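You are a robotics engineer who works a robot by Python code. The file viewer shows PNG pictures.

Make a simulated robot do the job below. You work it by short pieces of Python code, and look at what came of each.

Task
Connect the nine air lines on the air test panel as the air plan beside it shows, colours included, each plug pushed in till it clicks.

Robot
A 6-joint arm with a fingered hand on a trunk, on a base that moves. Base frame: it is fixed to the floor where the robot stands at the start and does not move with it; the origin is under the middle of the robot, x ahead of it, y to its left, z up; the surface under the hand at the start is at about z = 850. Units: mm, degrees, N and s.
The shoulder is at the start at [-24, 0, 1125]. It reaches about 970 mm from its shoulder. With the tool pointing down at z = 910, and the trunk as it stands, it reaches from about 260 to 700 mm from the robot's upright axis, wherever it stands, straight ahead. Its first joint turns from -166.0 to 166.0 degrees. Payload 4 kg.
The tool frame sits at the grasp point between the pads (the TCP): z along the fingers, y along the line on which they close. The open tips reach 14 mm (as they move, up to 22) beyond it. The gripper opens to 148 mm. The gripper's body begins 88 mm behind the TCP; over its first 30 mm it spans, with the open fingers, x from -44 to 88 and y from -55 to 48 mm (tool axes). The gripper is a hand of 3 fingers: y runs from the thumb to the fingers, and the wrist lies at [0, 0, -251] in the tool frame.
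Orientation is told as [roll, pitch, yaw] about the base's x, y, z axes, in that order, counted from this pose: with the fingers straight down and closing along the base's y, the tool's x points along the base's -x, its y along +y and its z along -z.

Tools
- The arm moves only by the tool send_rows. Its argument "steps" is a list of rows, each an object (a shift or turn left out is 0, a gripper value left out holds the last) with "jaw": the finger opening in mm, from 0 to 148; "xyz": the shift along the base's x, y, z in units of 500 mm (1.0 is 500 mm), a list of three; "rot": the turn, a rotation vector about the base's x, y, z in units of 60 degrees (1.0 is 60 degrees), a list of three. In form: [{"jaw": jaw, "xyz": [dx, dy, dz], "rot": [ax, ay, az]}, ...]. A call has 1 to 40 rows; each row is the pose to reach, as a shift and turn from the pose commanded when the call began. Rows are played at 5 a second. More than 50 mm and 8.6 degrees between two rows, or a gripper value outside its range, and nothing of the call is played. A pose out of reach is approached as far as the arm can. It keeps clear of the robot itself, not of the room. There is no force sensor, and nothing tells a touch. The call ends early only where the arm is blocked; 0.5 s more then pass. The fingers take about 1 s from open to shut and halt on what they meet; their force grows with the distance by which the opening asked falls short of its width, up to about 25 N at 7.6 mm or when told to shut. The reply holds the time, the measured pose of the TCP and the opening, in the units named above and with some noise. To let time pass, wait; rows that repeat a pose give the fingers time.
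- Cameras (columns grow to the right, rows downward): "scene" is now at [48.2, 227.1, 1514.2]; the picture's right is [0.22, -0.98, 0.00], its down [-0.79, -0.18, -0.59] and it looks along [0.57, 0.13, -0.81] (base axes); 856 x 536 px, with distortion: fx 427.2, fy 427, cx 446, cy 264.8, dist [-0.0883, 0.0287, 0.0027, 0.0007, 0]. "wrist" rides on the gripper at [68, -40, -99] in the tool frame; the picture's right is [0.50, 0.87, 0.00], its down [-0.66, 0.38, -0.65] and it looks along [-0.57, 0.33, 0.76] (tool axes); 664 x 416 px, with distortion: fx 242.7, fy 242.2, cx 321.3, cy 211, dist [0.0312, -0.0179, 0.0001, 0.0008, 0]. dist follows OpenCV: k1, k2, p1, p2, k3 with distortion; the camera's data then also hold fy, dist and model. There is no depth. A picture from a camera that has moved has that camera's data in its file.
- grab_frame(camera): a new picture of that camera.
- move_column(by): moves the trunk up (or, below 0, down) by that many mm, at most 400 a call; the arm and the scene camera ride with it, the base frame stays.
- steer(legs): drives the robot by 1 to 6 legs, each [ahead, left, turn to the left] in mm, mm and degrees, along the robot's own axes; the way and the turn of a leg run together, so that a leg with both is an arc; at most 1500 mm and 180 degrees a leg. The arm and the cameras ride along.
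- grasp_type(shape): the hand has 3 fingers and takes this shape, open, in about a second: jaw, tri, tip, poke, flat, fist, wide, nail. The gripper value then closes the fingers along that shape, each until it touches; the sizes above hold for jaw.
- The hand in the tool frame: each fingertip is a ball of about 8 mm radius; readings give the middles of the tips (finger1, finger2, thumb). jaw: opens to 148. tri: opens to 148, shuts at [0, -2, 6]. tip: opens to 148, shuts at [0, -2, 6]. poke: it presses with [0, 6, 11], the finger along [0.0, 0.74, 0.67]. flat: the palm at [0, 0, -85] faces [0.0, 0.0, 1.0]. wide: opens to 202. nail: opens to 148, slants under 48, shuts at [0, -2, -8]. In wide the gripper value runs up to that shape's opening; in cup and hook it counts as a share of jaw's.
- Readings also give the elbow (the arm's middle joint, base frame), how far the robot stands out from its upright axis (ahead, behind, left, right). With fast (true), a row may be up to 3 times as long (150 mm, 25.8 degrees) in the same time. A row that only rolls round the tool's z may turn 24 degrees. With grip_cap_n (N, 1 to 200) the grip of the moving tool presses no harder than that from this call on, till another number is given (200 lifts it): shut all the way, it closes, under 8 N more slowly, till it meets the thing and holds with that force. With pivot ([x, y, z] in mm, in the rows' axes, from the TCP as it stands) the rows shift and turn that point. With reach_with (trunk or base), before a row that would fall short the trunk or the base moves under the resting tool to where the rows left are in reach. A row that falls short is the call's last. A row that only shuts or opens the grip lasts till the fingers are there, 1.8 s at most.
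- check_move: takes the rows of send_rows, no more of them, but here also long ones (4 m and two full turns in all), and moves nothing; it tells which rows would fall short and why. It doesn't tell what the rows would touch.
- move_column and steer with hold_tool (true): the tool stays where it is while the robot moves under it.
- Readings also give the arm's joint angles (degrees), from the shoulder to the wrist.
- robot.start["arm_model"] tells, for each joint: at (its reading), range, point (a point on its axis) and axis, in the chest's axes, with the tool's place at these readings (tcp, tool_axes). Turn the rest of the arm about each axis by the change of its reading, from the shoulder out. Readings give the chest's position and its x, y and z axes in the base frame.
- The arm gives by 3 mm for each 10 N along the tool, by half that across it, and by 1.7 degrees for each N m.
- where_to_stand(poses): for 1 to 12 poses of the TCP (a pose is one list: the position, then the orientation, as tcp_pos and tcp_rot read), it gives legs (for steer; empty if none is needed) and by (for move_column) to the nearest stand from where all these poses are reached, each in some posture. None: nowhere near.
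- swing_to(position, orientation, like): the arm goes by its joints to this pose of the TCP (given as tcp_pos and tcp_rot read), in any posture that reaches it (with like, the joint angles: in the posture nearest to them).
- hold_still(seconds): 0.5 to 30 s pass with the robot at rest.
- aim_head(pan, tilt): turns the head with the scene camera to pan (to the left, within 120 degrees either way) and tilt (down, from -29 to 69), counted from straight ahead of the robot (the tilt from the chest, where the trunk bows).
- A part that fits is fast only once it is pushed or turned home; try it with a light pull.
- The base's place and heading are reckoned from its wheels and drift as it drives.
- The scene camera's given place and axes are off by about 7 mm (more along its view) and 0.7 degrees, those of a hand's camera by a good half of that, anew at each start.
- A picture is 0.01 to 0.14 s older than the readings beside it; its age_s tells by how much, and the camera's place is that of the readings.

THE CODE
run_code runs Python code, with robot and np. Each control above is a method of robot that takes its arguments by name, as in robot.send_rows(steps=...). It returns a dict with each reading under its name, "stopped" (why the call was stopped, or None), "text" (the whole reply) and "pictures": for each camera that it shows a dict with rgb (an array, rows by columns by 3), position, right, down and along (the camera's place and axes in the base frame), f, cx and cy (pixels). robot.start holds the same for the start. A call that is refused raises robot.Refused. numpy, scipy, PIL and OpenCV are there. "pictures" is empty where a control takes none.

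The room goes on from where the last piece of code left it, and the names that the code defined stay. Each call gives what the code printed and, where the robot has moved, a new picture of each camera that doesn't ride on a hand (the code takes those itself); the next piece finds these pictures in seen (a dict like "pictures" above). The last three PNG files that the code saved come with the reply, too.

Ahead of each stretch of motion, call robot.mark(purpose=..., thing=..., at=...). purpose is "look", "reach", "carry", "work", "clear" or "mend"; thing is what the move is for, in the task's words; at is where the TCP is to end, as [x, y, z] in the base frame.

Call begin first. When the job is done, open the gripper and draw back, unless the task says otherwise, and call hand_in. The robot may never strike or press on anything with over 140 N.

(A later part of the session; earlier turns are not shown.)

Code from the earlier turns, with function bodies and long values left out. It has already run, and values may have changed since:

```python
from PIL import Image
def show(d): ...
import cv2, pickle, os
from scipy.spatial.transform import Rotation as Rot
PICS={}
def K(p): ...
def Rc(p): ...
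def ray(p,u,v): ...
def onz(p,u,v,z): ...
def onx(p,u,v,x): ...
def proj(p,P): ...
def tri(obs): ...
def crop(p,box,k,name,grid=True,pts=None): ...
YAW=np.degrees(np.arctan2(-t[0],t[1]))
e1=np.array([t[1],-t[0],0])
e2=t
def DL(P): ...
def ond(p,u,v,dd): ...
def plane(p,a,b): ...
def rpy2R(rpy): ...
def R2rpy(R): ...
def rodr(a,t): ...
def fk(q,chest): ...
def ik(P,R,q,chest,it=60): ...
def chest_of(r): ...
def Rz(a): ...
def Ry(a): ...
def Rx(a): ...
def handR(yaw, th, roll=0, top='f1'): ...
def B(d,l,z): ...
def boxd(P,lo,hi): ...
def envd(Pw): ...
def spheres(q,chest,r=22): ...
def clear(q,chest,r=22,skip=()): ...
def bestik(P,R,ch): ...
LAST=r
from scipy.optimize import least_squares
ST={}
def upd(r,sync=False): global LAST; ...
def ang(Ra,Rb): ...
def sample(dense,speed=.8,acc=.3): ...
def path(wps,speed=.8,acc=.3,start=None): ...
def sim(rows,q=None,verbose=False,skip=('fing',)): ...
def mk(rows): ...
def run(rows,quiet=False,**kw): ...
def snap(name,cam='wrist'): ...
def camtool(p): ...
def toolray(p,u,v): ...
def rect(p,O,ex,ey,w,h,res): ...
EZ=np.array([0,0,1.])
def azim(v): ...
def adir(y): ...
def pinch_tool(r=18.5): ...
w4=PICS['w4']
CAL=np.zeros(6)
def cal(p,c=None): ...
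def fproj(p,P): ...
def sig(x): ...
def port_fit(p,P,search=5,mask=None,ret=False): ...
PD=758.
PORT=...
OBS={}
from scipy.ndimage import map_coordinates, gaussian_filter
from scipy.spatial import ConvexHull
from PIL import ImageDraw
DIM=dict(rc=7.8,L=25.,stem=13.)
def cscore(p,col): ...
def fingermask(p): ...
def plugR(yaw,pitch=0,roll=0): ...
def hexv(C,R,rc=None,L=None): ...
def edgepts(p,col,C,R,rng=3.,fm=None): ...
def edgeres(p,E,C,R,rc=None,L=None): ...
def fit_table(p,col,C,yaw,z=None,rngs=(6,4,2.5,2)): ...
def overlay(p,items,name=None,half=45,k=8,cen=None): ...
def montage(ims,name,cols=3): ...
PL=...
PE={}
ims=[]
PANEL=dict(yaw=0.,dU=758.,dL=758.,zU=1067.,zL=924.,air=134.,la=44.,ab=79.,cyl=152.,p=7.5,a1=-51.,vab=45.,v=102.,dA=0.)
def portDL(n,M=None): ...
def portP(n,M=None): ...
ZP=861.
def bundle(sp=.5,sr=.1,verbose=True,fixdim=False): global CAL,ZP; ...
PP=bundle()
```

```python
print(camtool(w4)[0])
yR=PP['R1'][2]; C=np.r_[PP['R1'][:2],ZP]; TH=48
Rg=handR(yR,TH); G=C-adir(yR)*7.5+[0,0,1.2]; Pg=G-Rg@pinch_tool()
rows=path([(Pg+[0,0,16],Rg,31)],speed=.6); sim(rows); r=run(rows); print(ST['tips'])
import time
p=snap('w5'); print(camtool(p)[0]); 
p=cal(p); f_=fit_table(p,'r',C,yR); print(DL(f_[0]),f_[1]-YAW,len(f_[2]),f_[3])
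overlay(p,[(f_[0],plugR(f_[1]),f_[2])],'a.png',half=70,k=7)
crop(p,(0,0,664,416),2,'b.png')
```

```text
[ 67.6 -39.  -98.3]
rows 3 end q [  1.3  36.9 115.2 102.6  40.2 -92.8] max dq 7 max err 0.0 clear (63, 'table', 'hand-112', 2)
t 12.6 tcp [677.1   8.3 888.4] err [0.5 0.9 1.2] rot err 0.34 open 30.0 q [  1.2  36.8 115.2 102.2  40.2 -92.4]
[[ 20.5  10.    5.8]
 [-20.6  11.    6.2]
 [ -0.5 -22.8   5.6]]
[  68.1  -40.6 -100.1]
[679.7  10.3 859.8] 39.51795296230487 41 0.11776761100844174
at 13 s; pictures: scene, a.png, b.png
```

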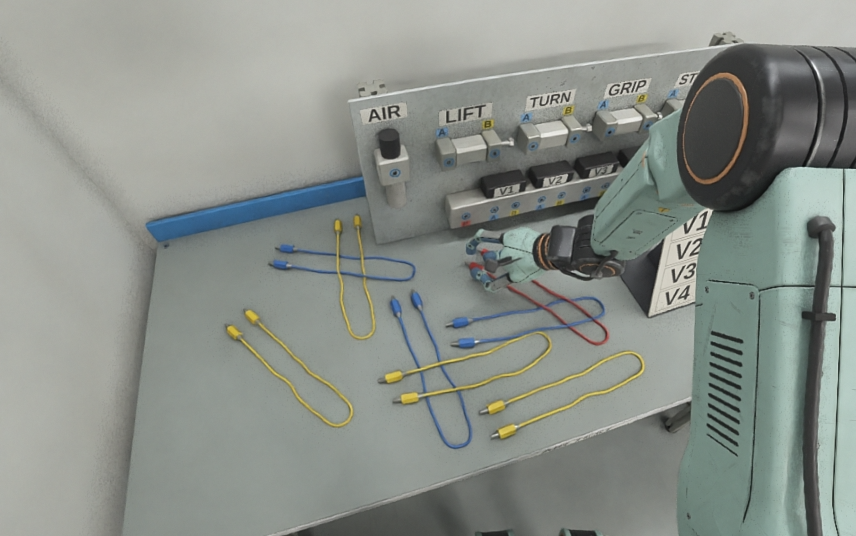

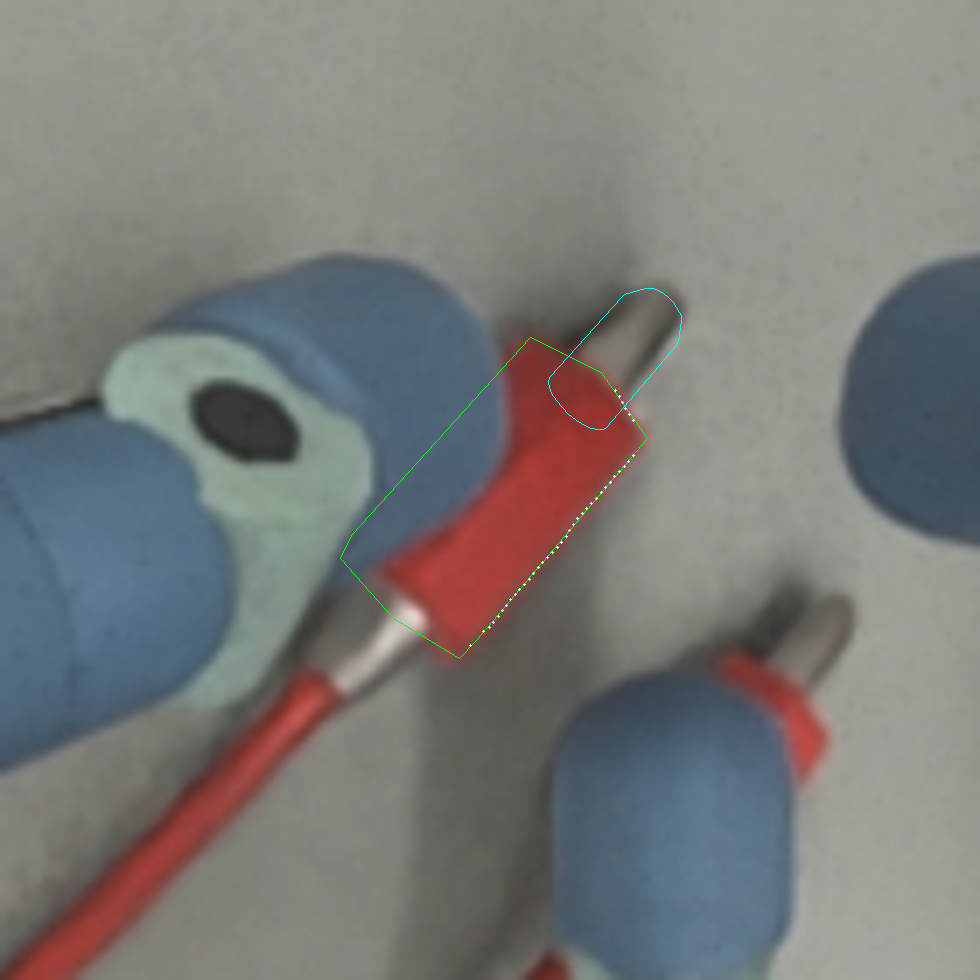

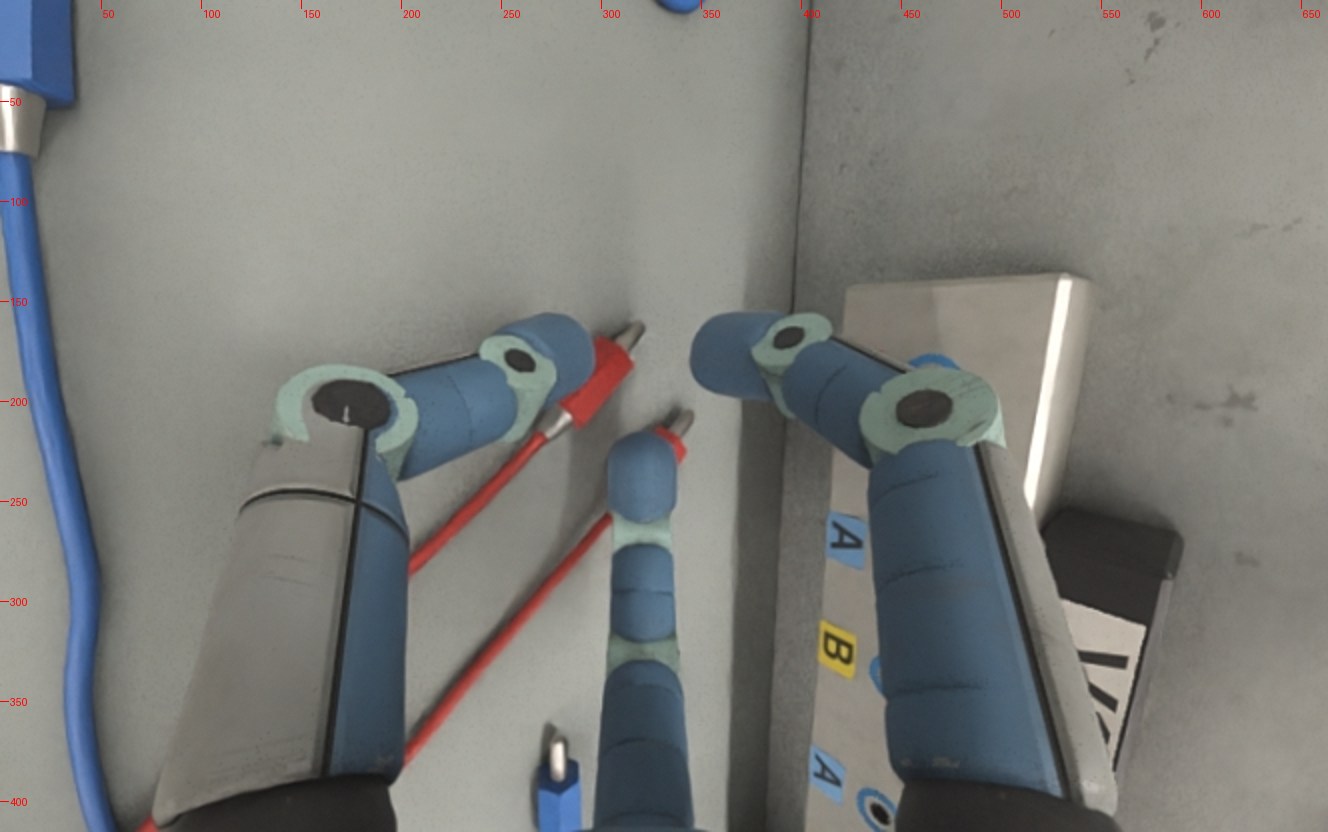

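```python
def tipsW(): return ST['P']+ST['tips']@ST['R'].T
for i,dz in enumerate((4,1.5,-1,-3.5,-6)):
    r=run([(Pg+[0,0,dz],Rg,31)] if i else [(Pg+[0,0,9],Rg,31),(Pg+[0,0,dz],Rg,31)])
    print(dz,'tip z',tipsW()[:,2],ST['tips'].ravel())
    p=snap('t%d'%i); print('   cam z err',(p['position']-(ST['cP']+ST['cR']@[68,-40,-99]))[2].round(2))
    if (ST['P']-ST['cP'])[2]>2.6: break
p=cal(p); overlay(p,[(C,plugR(yR))],'a.png',half=70,k=7)
```

```text
t 13.3 tcp [676.1   8.  875.4] err [-0.5  0.6  0.2] rot err 0.37 open 29.8 q [  1.2  38.4 114.9 103.9  40.6 -94.3]
4 tip z [888.4 862.  863. ] [ 20.5  10.    5.8 -20.6  11.    6.2  -0.5 -22.8   5.6]
   cam z err 2.24
t 14.0 tcp [675.7   8.1 874.2] err [-0.9  0.7  1.5] rot err 0.24 open 29.8 q [  1.2  38.7 114.8 104.1  40.6 -94.6]
1.5 tip z [887.2 860.8 861.7] [ 20.5  10.    5.8 -20.6  11.    6.2  -0.5 -22.8   5.6]
   cam z err 2.94
t 14.7 tcp [676.    8.9 873.1] err [-0.6  1.5  2.9] rot err 0.37 open 29.9 q [  1.2  39.  114.8 104.4  40.7 -95. ]
-1 tip z [886.1 860.8 860.7] [ 20.5  10.    5.8 -19.4  12.1   6.2  -0.5 -22.8   5.6]
   cam z err 2.24
at 15 s; pictures: scene, a.png
```

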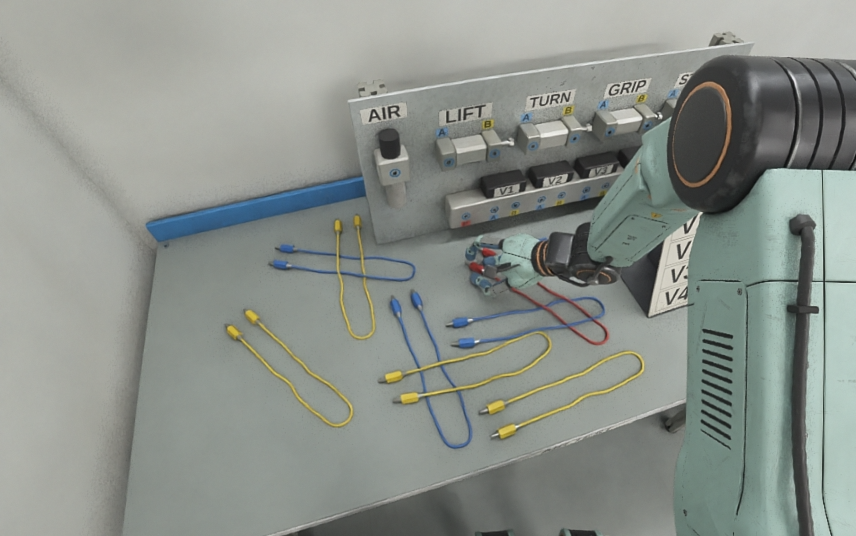

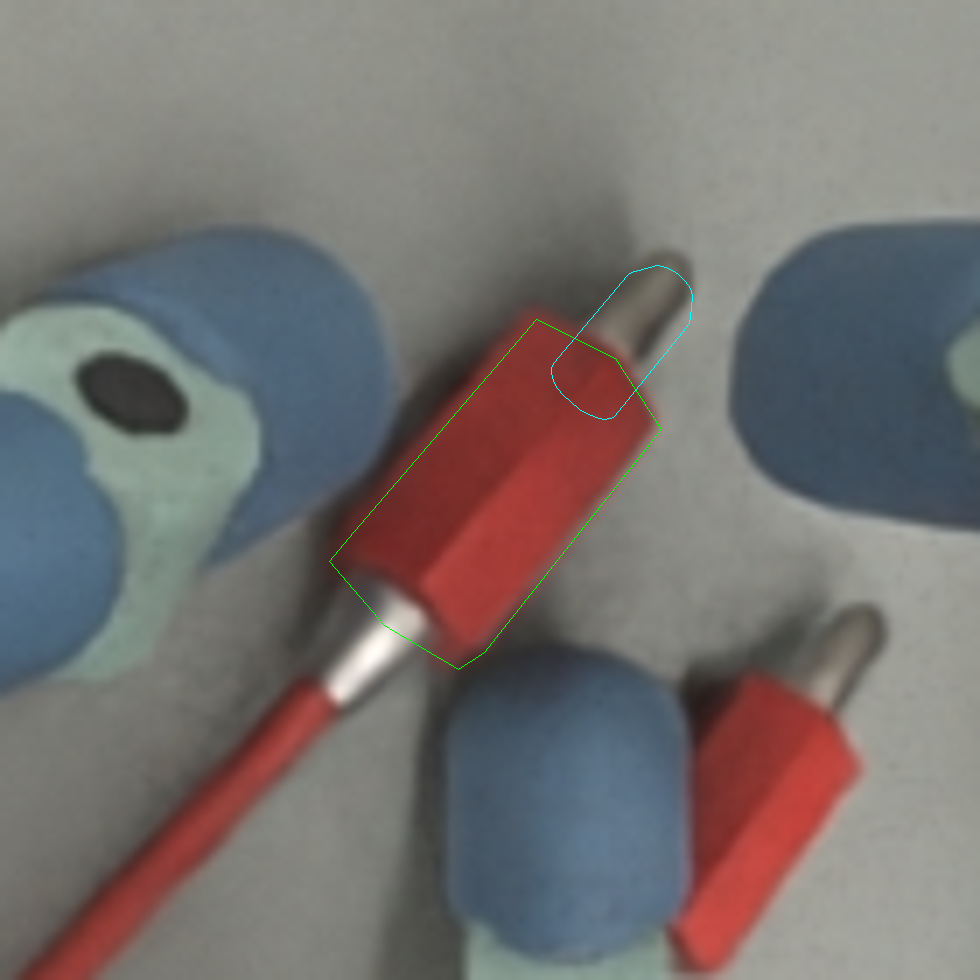

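```python
fr=[robot.grab_frame(camera='wrist')['pictures']['wrist'] for i in range(8)]
with np.printoptions(precision=2):
    print(np.array([f['position'] for f in fr])); print(np.array([f['along'] for f in fr])*100); print([f['age_s'] for f in fr])
    print(ST['cP']+ST['cR']@[68,-40,-99])
print([np.abs(fr[0]['rgb'].astype(int)-f['rgb']).mean().round(2) for f in fr])
for k in ('w5','t0','t1','t2'):
    p=cal(PICS[k])
    for n in ('R1','R2'):
        f_=fit_table(p,'r',np.r_[PP[n][:2],ZP],PP[n][2]); print(k,n,DL(f_[0]),round(f_[1]-YAW,1),len(f_[2]),round(f_[3],2))
p=cal(PICS['t2']); f_=fit_table(p,'r',C,yR)
print((tipsW()-f_[0])@plugR(f_[1]))
print(robot.hold_still.__doc__)
```

```text
[[562.4 201.8 967.6]
 [562.4 201.8 967.6]
 [562.4 201.8 967.6]
 [562.4 201.8 967.6]
 [562.4 201.8 967.6]
 [562.4 201.8 967.6]
 [562.4 201.8 967.6]
 [562.4 201.8 967.6]]
[[ 66.01  -2.43 -75.07]
 [ 66.01  -2.43 -75.07]
 [ 66.01  -2.43 -75.07]
 [ 66.01  -2.43 -75.07]
 [ 66.01  -2.43 -75.07]
 [ 66.01  -2.43 -75.07]
 [ 66.01  -2.43 -75.07]
 [ 66.01  -2.43 -75.07]]
[0.054, 0.054, 0.054, 0.054, 0.054, 0.054, 0.054, 0.054]
[562.19 200.89 965.36]
[np.float64(0.0), np.float64(3.58), np.float64(5.34), np.float64(1.03), np.float64(5.9), np.float64(3.9), np.float64(10.16), np.float64(1.39)]
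w5 R1 [679.7  10.3 859.8] 39.5 41 0.12
w5 R2 [702.9 -21.8 859.8] 35.8 11 0.2
t0 R1 [679.9  10.1 859.8] 40.0 36 0.08
t0 R2 [703.6 -22.5 859.8] 39.6 33 0.18
t1 R1 [681.6  11.3 859.8] 40.0 39 0.11
t1 R2 [706.8 -22.3 859.8] 34.4 44 0.16
t2 R1 [680.1  11.  859.8] 39.8 26 0.08
t2 R2 [706.4 -23.7 859.8] 37.9 50 0.27
[[ 15.    2.4  26.3]
 [ -7.2 -19.1   1. ]
 [ -8.2  20.6   0.9]]
None
at 15 s; pictures: none, as the robot has not moved
```

```python
a_=adir(yR)
r=run([(Pg+[0,0,-1.5]-a_*.7,Rg,24),(Pg+[0,0,-2]-a_*1.2,Rg,18),(Pg+[0,0,-2]-a_*1.2,Rg,0)])
print(ST['tips'],r['text'][:0]); print((tipsW()-C)@plugR(yR))
p=cal(snap('g0')); overlay(p,[(C,plugR(yR))],'a.png',half=70,k=7)
```

```text
t 16.6 tcp [676.3   6.6 872. ] err [ 0.6 -0.   2.8] rot err 0.37 open 18.8 q [  1.3  39.1 114.7 104.4  40.8 -95.1]
[[  1.9   0.4  -2.2]
 [ -9.1   8.1   3.1]
 [ -0.1 -11.2   1.8]] 
[[ -6.2   0.2  15.1]
 [ -6.  -11.9   7.2]
 [ -8.3   9.3   6.8]]
at 17 s; pictures: scene, a.png
```

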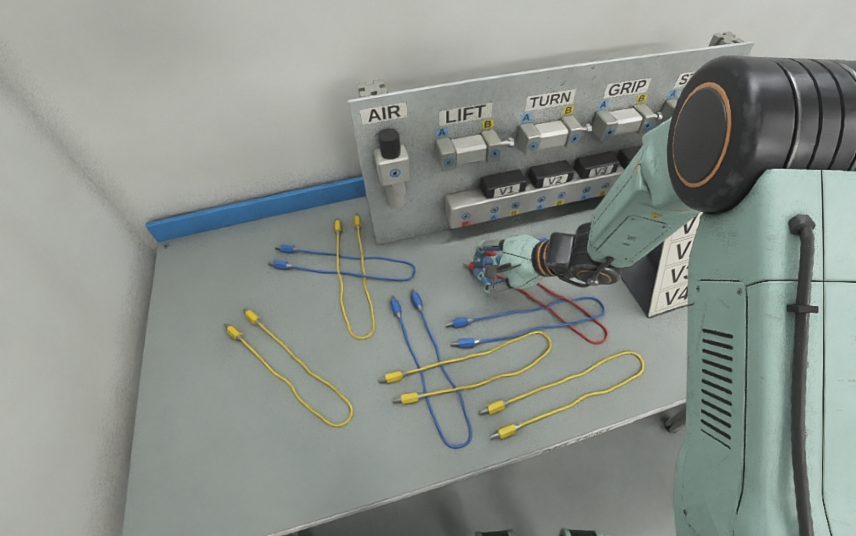

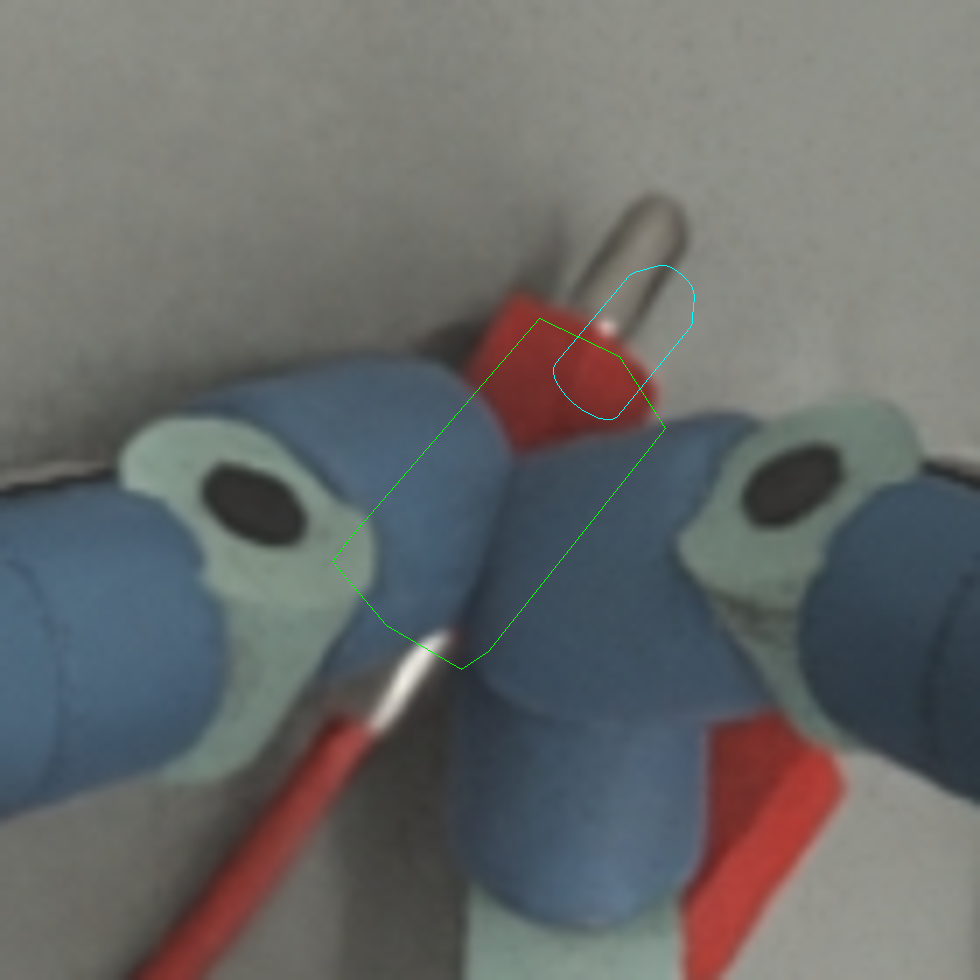

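```python
g0=cal(PICS['g0']); t2=cal(PICS['t2'])
crop(g0,(250,115,390,255),7,'a.png'); crop(t2,(250,115,390,255),7,'b.png')
crop(seen['scene'] if 'scene' in seen else None,(450,225,550,305),10,'c.png')
print(LAST['text'])
```

```text
t: 16.6
tcp_pos: [645.6, 201.4, 872.0]
tcp_rot: [28.7, 40.3, -83.1]
opening: 18.8
shape: jaw
fingertips: [[1.9, 0.4, -2.2], [-9.1, 8.1, 3.1], [-0.1, -11.2, 1.8]]
joint angles: [1.3, 39.1, 0.0, 114.7, 104.4, 40.8, -95.1]
elbow: [396.2, 49.4, 1354.2]
joints allow a turn about the tool's z of: [260.0, -70.0]
trunk travel left (down, up): [-275.0, 42.0]
robot x, y, heading: [123.2, 59.3, -0.1]
stands out: [550.0, 278.0, 335.0, 260.0]
chest position: [67.4, 58.5, 1129.1]
chest axes: [[0.9912, -0.0025, -0.1322], [0.0025, 1.0, 0.0], [0.1322, -0.0003, 0.9912]]
head pan, tilt: [0.0, 54.1]
at 17 s; pictures: a.png, b.png, c.png
```

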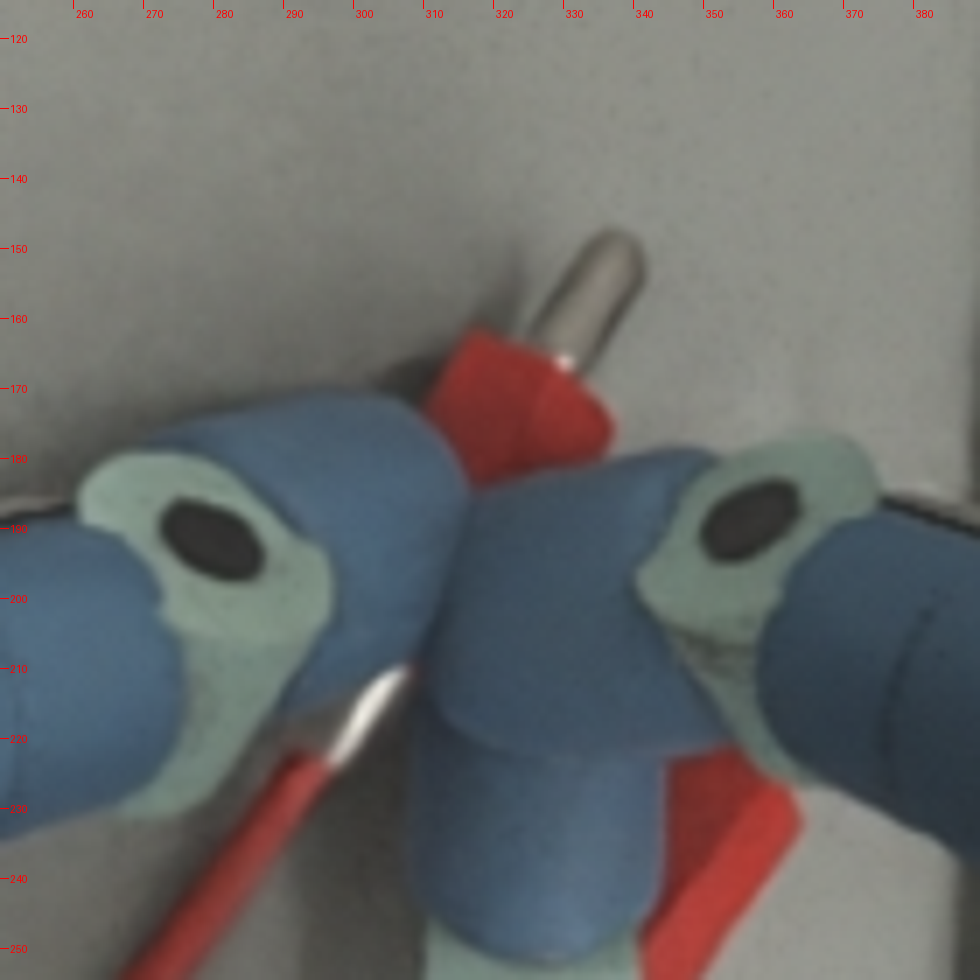

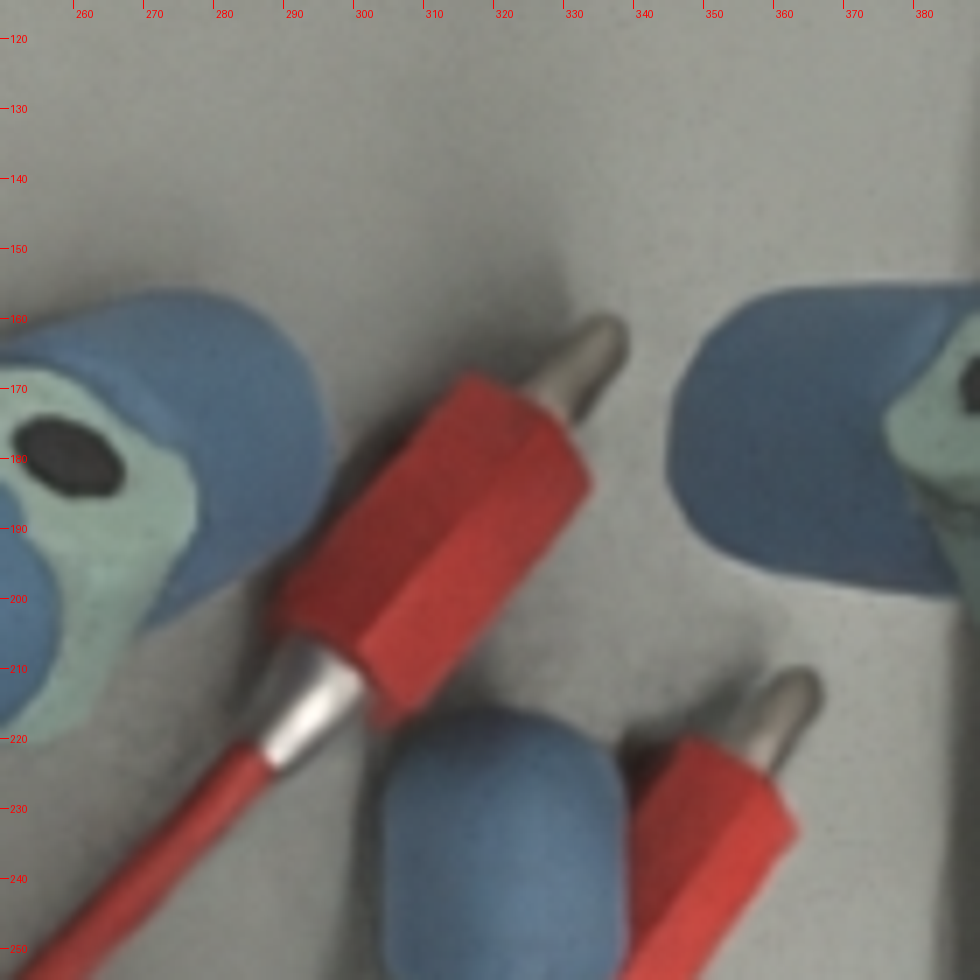

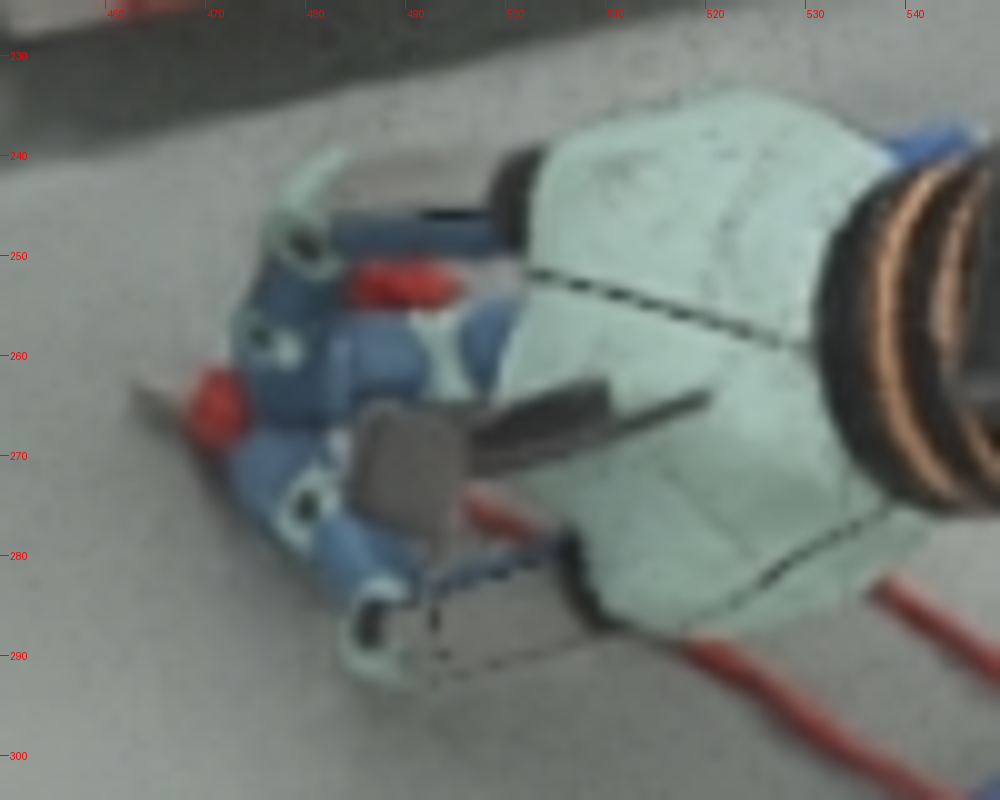

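```python
robot.mark(purpose='mend',thing='red air line plug (grip anew)',at=[float(x) for x in Pg])
r=run([(Pg+[0,0,0]-a_*1.2,Rg,30)]); print(ST['tips'])
p=cal(snap('g1')); f_=fit_table(p,'r',C,yR); print(DL(f_[0]),f_[1]-YAW,len(f_[2]),f_[3])
print((tipsW()-f_[0])@plugR(f_[1]))
overlay(p,[(f_[0],plugR(f_[1]),f_[2])],'a.png',half=70,k=7)
```

```text
t 17.3 tcp [675.6   6.8 872.5] err [-0.1  0.2  1.3] rot err 0.31 open 28.1 q [  1.3  38.9 114.8 104.2  40.7 -94.9]
[[ 16.6  10.3   5.4]
 [-18.5   9.7   4.6]
 [ -0.3 -22.6   5.8]]
[680.8  10.3 859.8] 44.19945160044591 16 0.08487251976915611
[[ 10.8  -1.   23.6]
 [-11.6 -16.1   1.2]
 [ -7.9  20.8   0.3]]
at 17 s; pictures: scene, a.png
```

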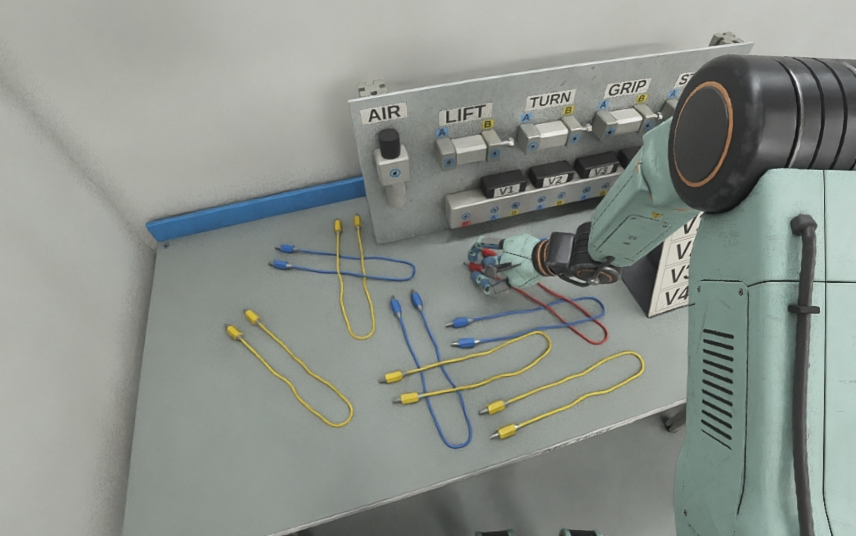

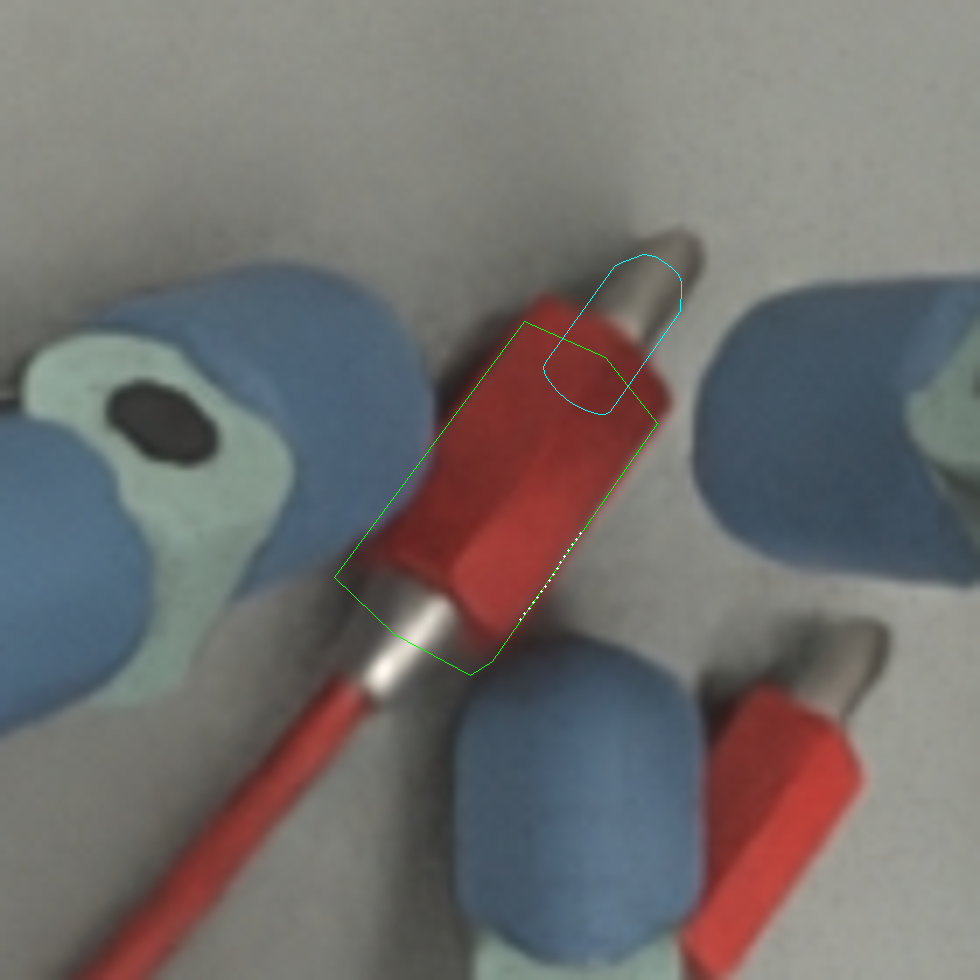

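```python
DIM.update(rs=3.3,rt=2.2,ch=2.)
def segd(x,a,b): t=np.clip((x-a)@(b-a)/((b-a)@(b-a)+1e-9),0,1); return np.linalg.norm(x-a-t*(b-a))
def edgepts(p,col,C,R,rng=3.,fm=None):
    sc=gaussian_filter(cscore(p,col),.5); uv=fproj(p,hexv(C,R)); h=ConvexHull(uv).vertices; cen=uv.mean(0); out=[]
    fm=fingermask(p).astype('f4') if fm is None else fm
    ax=fproj(p,[C-R[:,0]*DIM['L']/2,C-R[:,0]*(DIM['L']/2+12),C+R[:,0]*(DIM['L']/2+12),C+R[:,0]*DIM['L']/2]); pxmm=p['f']/np.linalg.norm(C-p['position'])
    rearvis=(p['position']-C)@R[:,0]<-DIM['L']/2+3; frontvis=(p['position']-C)@R[:,0]>DIM['L']/2-3
    for i,j in zip(h,np.roll(h,-1)):
        a,b=uv[i],uv[j]; Ln=np.linalg.norm(b-a)
        if Ln<2.5: continue
        n=np.array([b[1]-a[1],a[0]-b[0]])/Ln; n*=np.sign(n@((a+b)/2-cen))
        for t in np.arange(1.2,Ln-1.1,1.):
            x=a+(b-a)*t/Ln
            if not(4<x[0]<p['rgb'].shape[1]-5 and 4<x[1]<p['rgb'].shape[0]-5): continue
            if rearvis and segd(x,ax[0],ax[1])<4.8*pxmm: continue
            if frontvis and segd(x,ax[2],ax[3])<4.3*pxmm: continue
            s_=np.arange(-rng-2,rng+2.01,.25); xy=x+s_[:,None]*n
            v=map_coordinates(sc,[xy[:,1],xy[:,0]],order=1); g=v[:-8]-v[8:]; k=g.argmax()
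            if g[k]<.15 or k in(0,len(g)-1): continue
            w_=np.clip(g-.6*g[k],0,None)*(np.abs(np.arange(len(g))-k)<7); s0_=(w_*s_[4:-4]).sum()/w_.sum()
            o=x+n*(s0_+2.5); i_=x+n*(s0_-2)
            vi,vo=map_coordinates(sc,[[i_[1],o[1]],[i_[0],o[0]]],order=1)
            if vi<(.33 if col!='b' else .5) or vo>.45*vi: continue
            if map_coordinates(fm,[[o[1],i_[1]],[o[0],i_[0]]],order=1)[0]>.3: continue
            out.append((i,j,*(x+n*s0_),np.sign(n@np.array([b[1]-a[1],a[0]-b[0]]))))
    return np.array(out).reshape(-1,5)
def fingermask(p):
    I=cv2.GaussianBlur(p['rgb'].astype('f4'),(0,0),.7); R_,G_,B_=I[...,0],I[...,1],I[...,2]; S=I.sum(2)/3+20
    m=(((B_-R_)/S>.17)&((G_-R_)/S>.07)&((B_-G_)/S<.27))|(((G_-R_)/S>.075)&(G_>B_))
    return cv2.morphologyEx(m.astype('u1'),cv2.MORPH_OPEN,np.ones((5,5),'u1'))>0
def stemv(C,R,D=None):
    D=D or DIM; a=np.arange(24)*np.pi/12; L=D['L']/2
    ring=np.outer(np.cos(a),R[:,1])+np.outer(np.sin(a),R[:,2])
    return np.vstack([C+R[:,0]*s_+rr*ring for s_,rr in((L,D['rs']),(L+D['stem']-D['ch'],D['rs']),(L+D['stem'],D['rt']))])
def polysd(uv,X):
    h=uv[ConvexHull(uv).vertices]; d=np.roll(h,-1,0)-h; n=np.c_[d[:,1],-d[:,0]]/np.linalg.norm(d,axis=1)[:,None]
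    return ((X[:,None,:]-h[None])*n[None]).sum(2).max(1)
def stempts(p,C,R,rng=2.5,fm=None,sign=1):
    Y=gaussian_filter(p['rgb'].astype('f4').mean(2),.5); uv=fproj(p,stemv(C,R)); h=uv[ConvexHull(uv).vertices]; hb=fproj(p,hexv(C,R))
    fm=fingermask(p).astype('f4') if fm is None else fm
    hh=np.vstack([h,h[:1]]); cl=np.r_[0,np.cumsum(np.linalg.norm(np.diff(hh,axis=0),axis=1))]; at=lambda s_:np.array([np.interp(s_%cl[-1],cl,hh[:,0]),np.interp(s_%cl[-1],cl,hh[:,1])]); out=[]
    for t in np.arange(0,cl[-1],1.):
        x=at(t); d=at(t+1.5)-at(t-1.5); n=np.array([d[1],-d[0]])/np.linalg.norm(d)
        if polysd(hb,x[None])[0]<2.5: continue
        s_=np.arange(-rng-1,rng+1.01,.25); xy=x+s_[:,None]*n
        if map_coordinates(fm,[xy[:,1],xy[:,0]],order=1).max()>.3: continue
        v=map_coordinates(Y,[xy[:,1],xy[:,0]],order=1); g=(v[6:]-v[:-6])*sign; k=g.argmax()
        if g[k]<7 or k in(0,len(g)-1): continue
        w_=np.clip(g-.6*g[k],0,None)*(np.abs(np.arange(len(g))-k)<6); out.append(x+n*(w_*s_[3:-3]).sum()/w_.sum())
    return np.array(out).reshape(-1,2)
def stemres(p,S,C,R,D=None): return polysd(fproj(p,stemv(C,R,D)),S) if len(S) else np.zeros(0)
def overlay(p,items,name=None,half=45,k=8,cen=None):
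    cen=fproj(p,items[0][0])[0] if cen is None else cen; x0,y0=int(cen[0]-half),int(cen[1]-half)
    im=Image.fromarray(p['rgb']).crop((x0,y0,x0+2*half,y0+2*half)).resize((2*half*k,2*half*k),Image.BICUBIC); d=ImageDraw.Draw(im)
    T=lambda uv:[tuple((q-[x0,y0]+.5)*k) for q in uv]
    a=np.linspace(0,2*np.pi,25)
    for it in items:
        if it[1] is None:
            for rr in (3.6,8.9): d.line(T(fproj(p,it[0]+rr*(np.outer(np.cos(a),e2)+np.outer(np.sin(a),EZ)))),fill=(255,0,255))
            continue
        C,R=it[:2]; uv=fproj(p,hexv(C,R)); h=ConvexHull(uv).vertices; d.line(T(uv[np.r_[h,h[0]]]),fill=(0,255,0))
        for i in range(6):
            if (p['position']-C)@(R@[0,np.cos(i*np.pi/3),np.sin(i*np.pi/3)])>.55*np.linalg.norm(p['position']-C): d.line(T(uv[[i,i+6]]),fill=(0,160,0))
        uv=fproj(p,stemv(C,R)); h=ConvexHull(uv).vertices; d.line(T(uv[np.r_[h,h[0]]]),fill=(0,255,255))
        for E in it[2:]:
            for q in T(E[:,2:4] if E.shape[1]==5 else E): d.ellipse([q[0]-1,q[1]-1,q[0]+1,q[1]+1],fill=(255,255,255))
    if name: im.save(name)
    return im
ims=[];SO=[]
for k in ('w4','w5','t0','t2','g1'):
    p=cal(PICS[k]); f_=fit_table(p,'r',C,yR); S=stempts(p,f_[0],plugR(f_[1])); print(k,DL(f_[0]),round(f_[1]-YAW,1),len(f_[2]),round(f_[3],2),len(S))
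    SO.append((p,S,f_[0],plugR(f_[1]))); ims.append(overlay(p,[(f_[0],plugR(f_[1]),f_[2],S)],half=45,k=6))
montage(ims,'a.png',3)
s_=least_squares(lambda v:np.concatenate([stemres(*o,dict(DIM,stem=v[0],rs=v[1],rt=v[2],ch=v[3])) for o in SO]),[13,3.3,2.2,2],loss='soft_l1',f_scale=.3); print(np.round(s_.x,2).tolist(),s_.fun.std())
C,yR=f_[0],f_[1]; print((tipsW()-C)@plugR(yR))
```

```text
w4 [680.3  10.9 859.8] 39.6 62 0.19 21
w5 [679.7  10.3 859.8] 39.6 64 0.38 32
t0 [679.8  10.2 859.8] 40.7 82 0.4 25
t2 [680.2  11.4 859.8] 39.5 106 0.44 27
g1 [682.8  12.4 859.8] 44.5 85 0.4 32
[18.83, 3.33, 0.0, 8.26] 0.8324645967469435
[[  7.9  -1.1  23.6]
 [-14.6 -16.1   1.2]
 [-10.8  20.8   0.3]]
at 17 s; pictures: a.png
```

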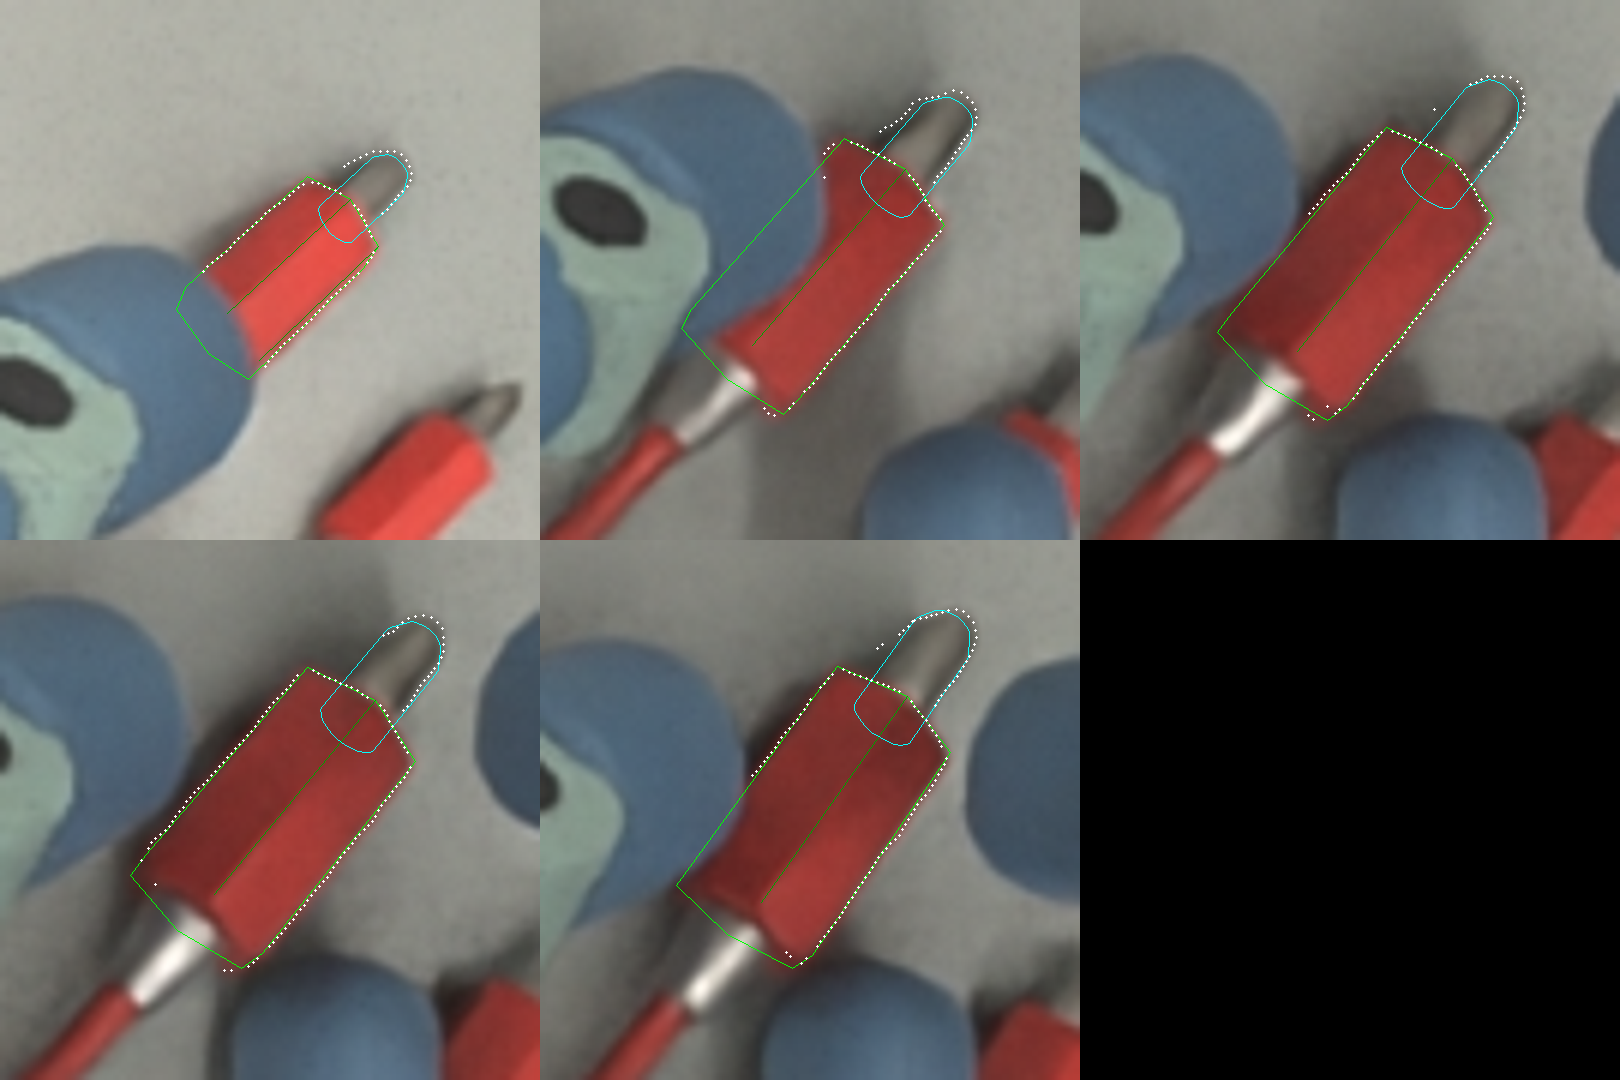

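```python
DIM.update(stem=14.,rs=3.3,rt=2.0,ch=2.5,rc=8.0)
a_=adir(yR); Rg=handR(yR,TH); G=C-a_*7+[0,0,1.2]; Pg=G-Rg@pinch_tool()
r=run([(Pg+[0,0,1.5],Rg,30),(Pg+[0,0,-1],Rg,30),(Pg+[0,0,-2],Rg,24),(Pg+[0,0,-3],Rg,19),(Pg+[0,0,-3],Rg,15),(Pg+[0,0,-3],Rg,15)])
print(ST['tips']); print((tipsW()-C)@plugR(yR))
p=cal(snap('g2')); overlay(p,[(C,plugR(yR))],'a.png',half=70,k=7)
```

```text
t 19.1 tcp [679.5   9.3 869.4] err [-0.1  0.1  1.2] rot err 0.26 open 17.3 q [  1.9  40.5 111.3  96.4  42.3 -91.5]
[[  2.    1.5  -1. ]
 [ -8.9   8.    3.3]
 [ -0.3 -12.4   2.7]]
[[ -3.6  -0.1  12.1]
 [ -4.6 -11.2   4.6]
 [ -6.9  10.8   3. ]]
at 19 s; pictures: scene, a.png
```

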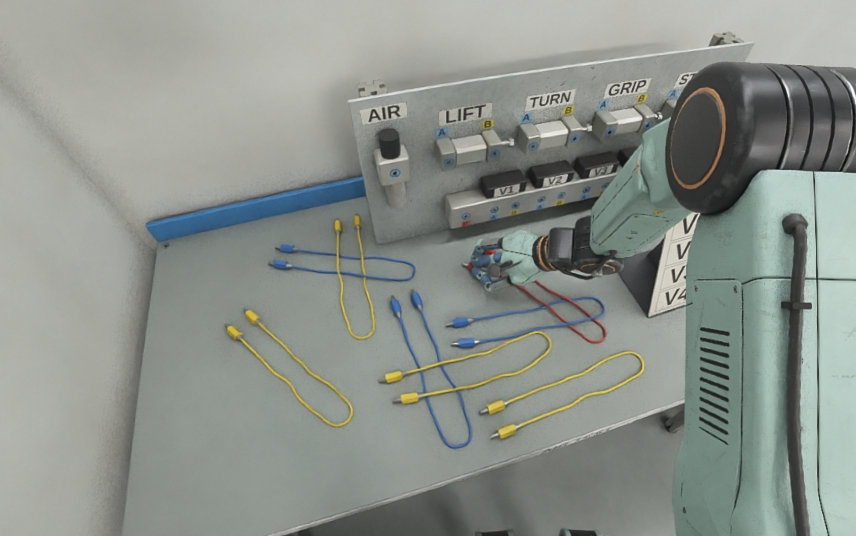

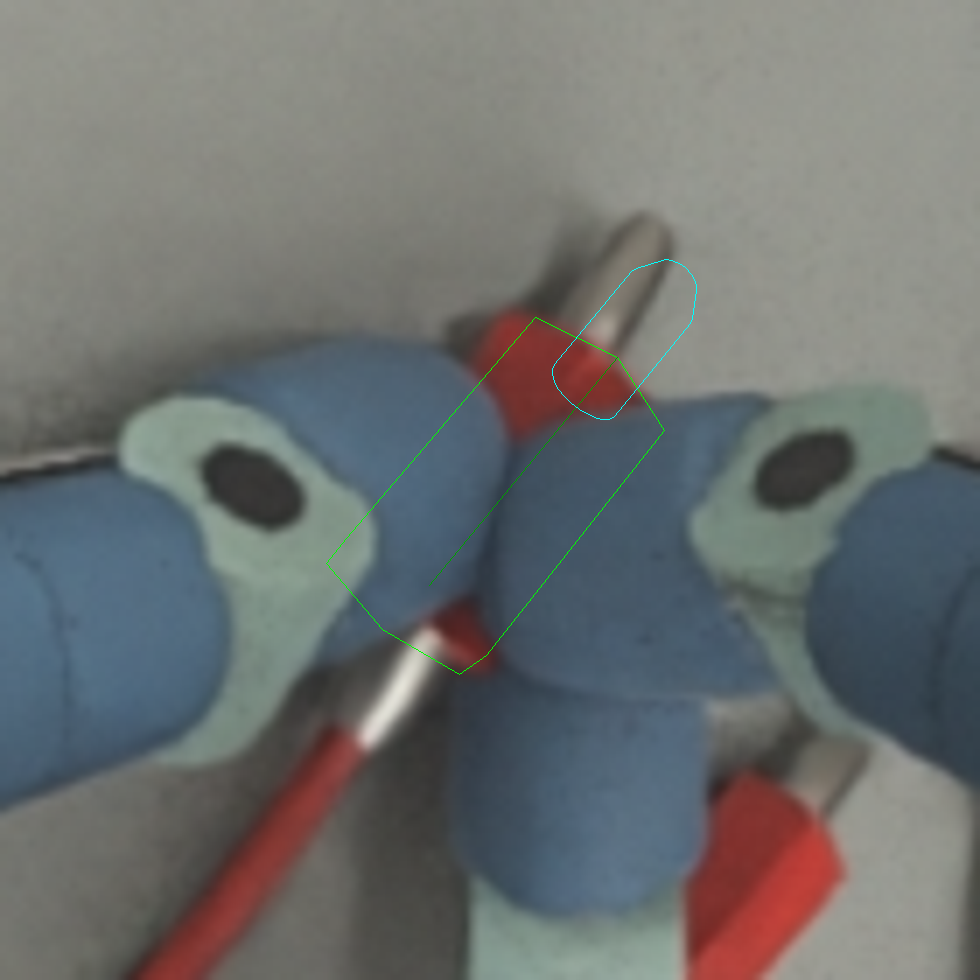

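```python
robot.mark(purpose='carry',thing='red air line plug',at=[float(x) for x in portP('P')-e1*20+[0,0,10]])
r=run([(Pg+[0,0,3],Rg,15),(Pg+[0,0,11],Rg,15),(Pg+[0,0,19],Rg,15),(Pg+[0,0,25],Rg,15)])
print(ST['tips'])
p=cal(snap('g3')); crop(p,(250,115,390,255),7,'a.png'); crop(snap('s6','scene'),(440,215,540,295),10,'c.png')
```

```text
t 20.4 tcp [679.3   9.3 896.9] err [-0.3  0.2  0.7] rot err 0.26 open 13.3 q [  1.9  36.7 112.2  93.3  42.  -87.4]
[[  8.8   5.6   3.6]
 [ -9.8   7.2   4.5]
 [  0.3 -13.4   5.4]]
at 20 s; pictures: scene, a.png, c.png
```

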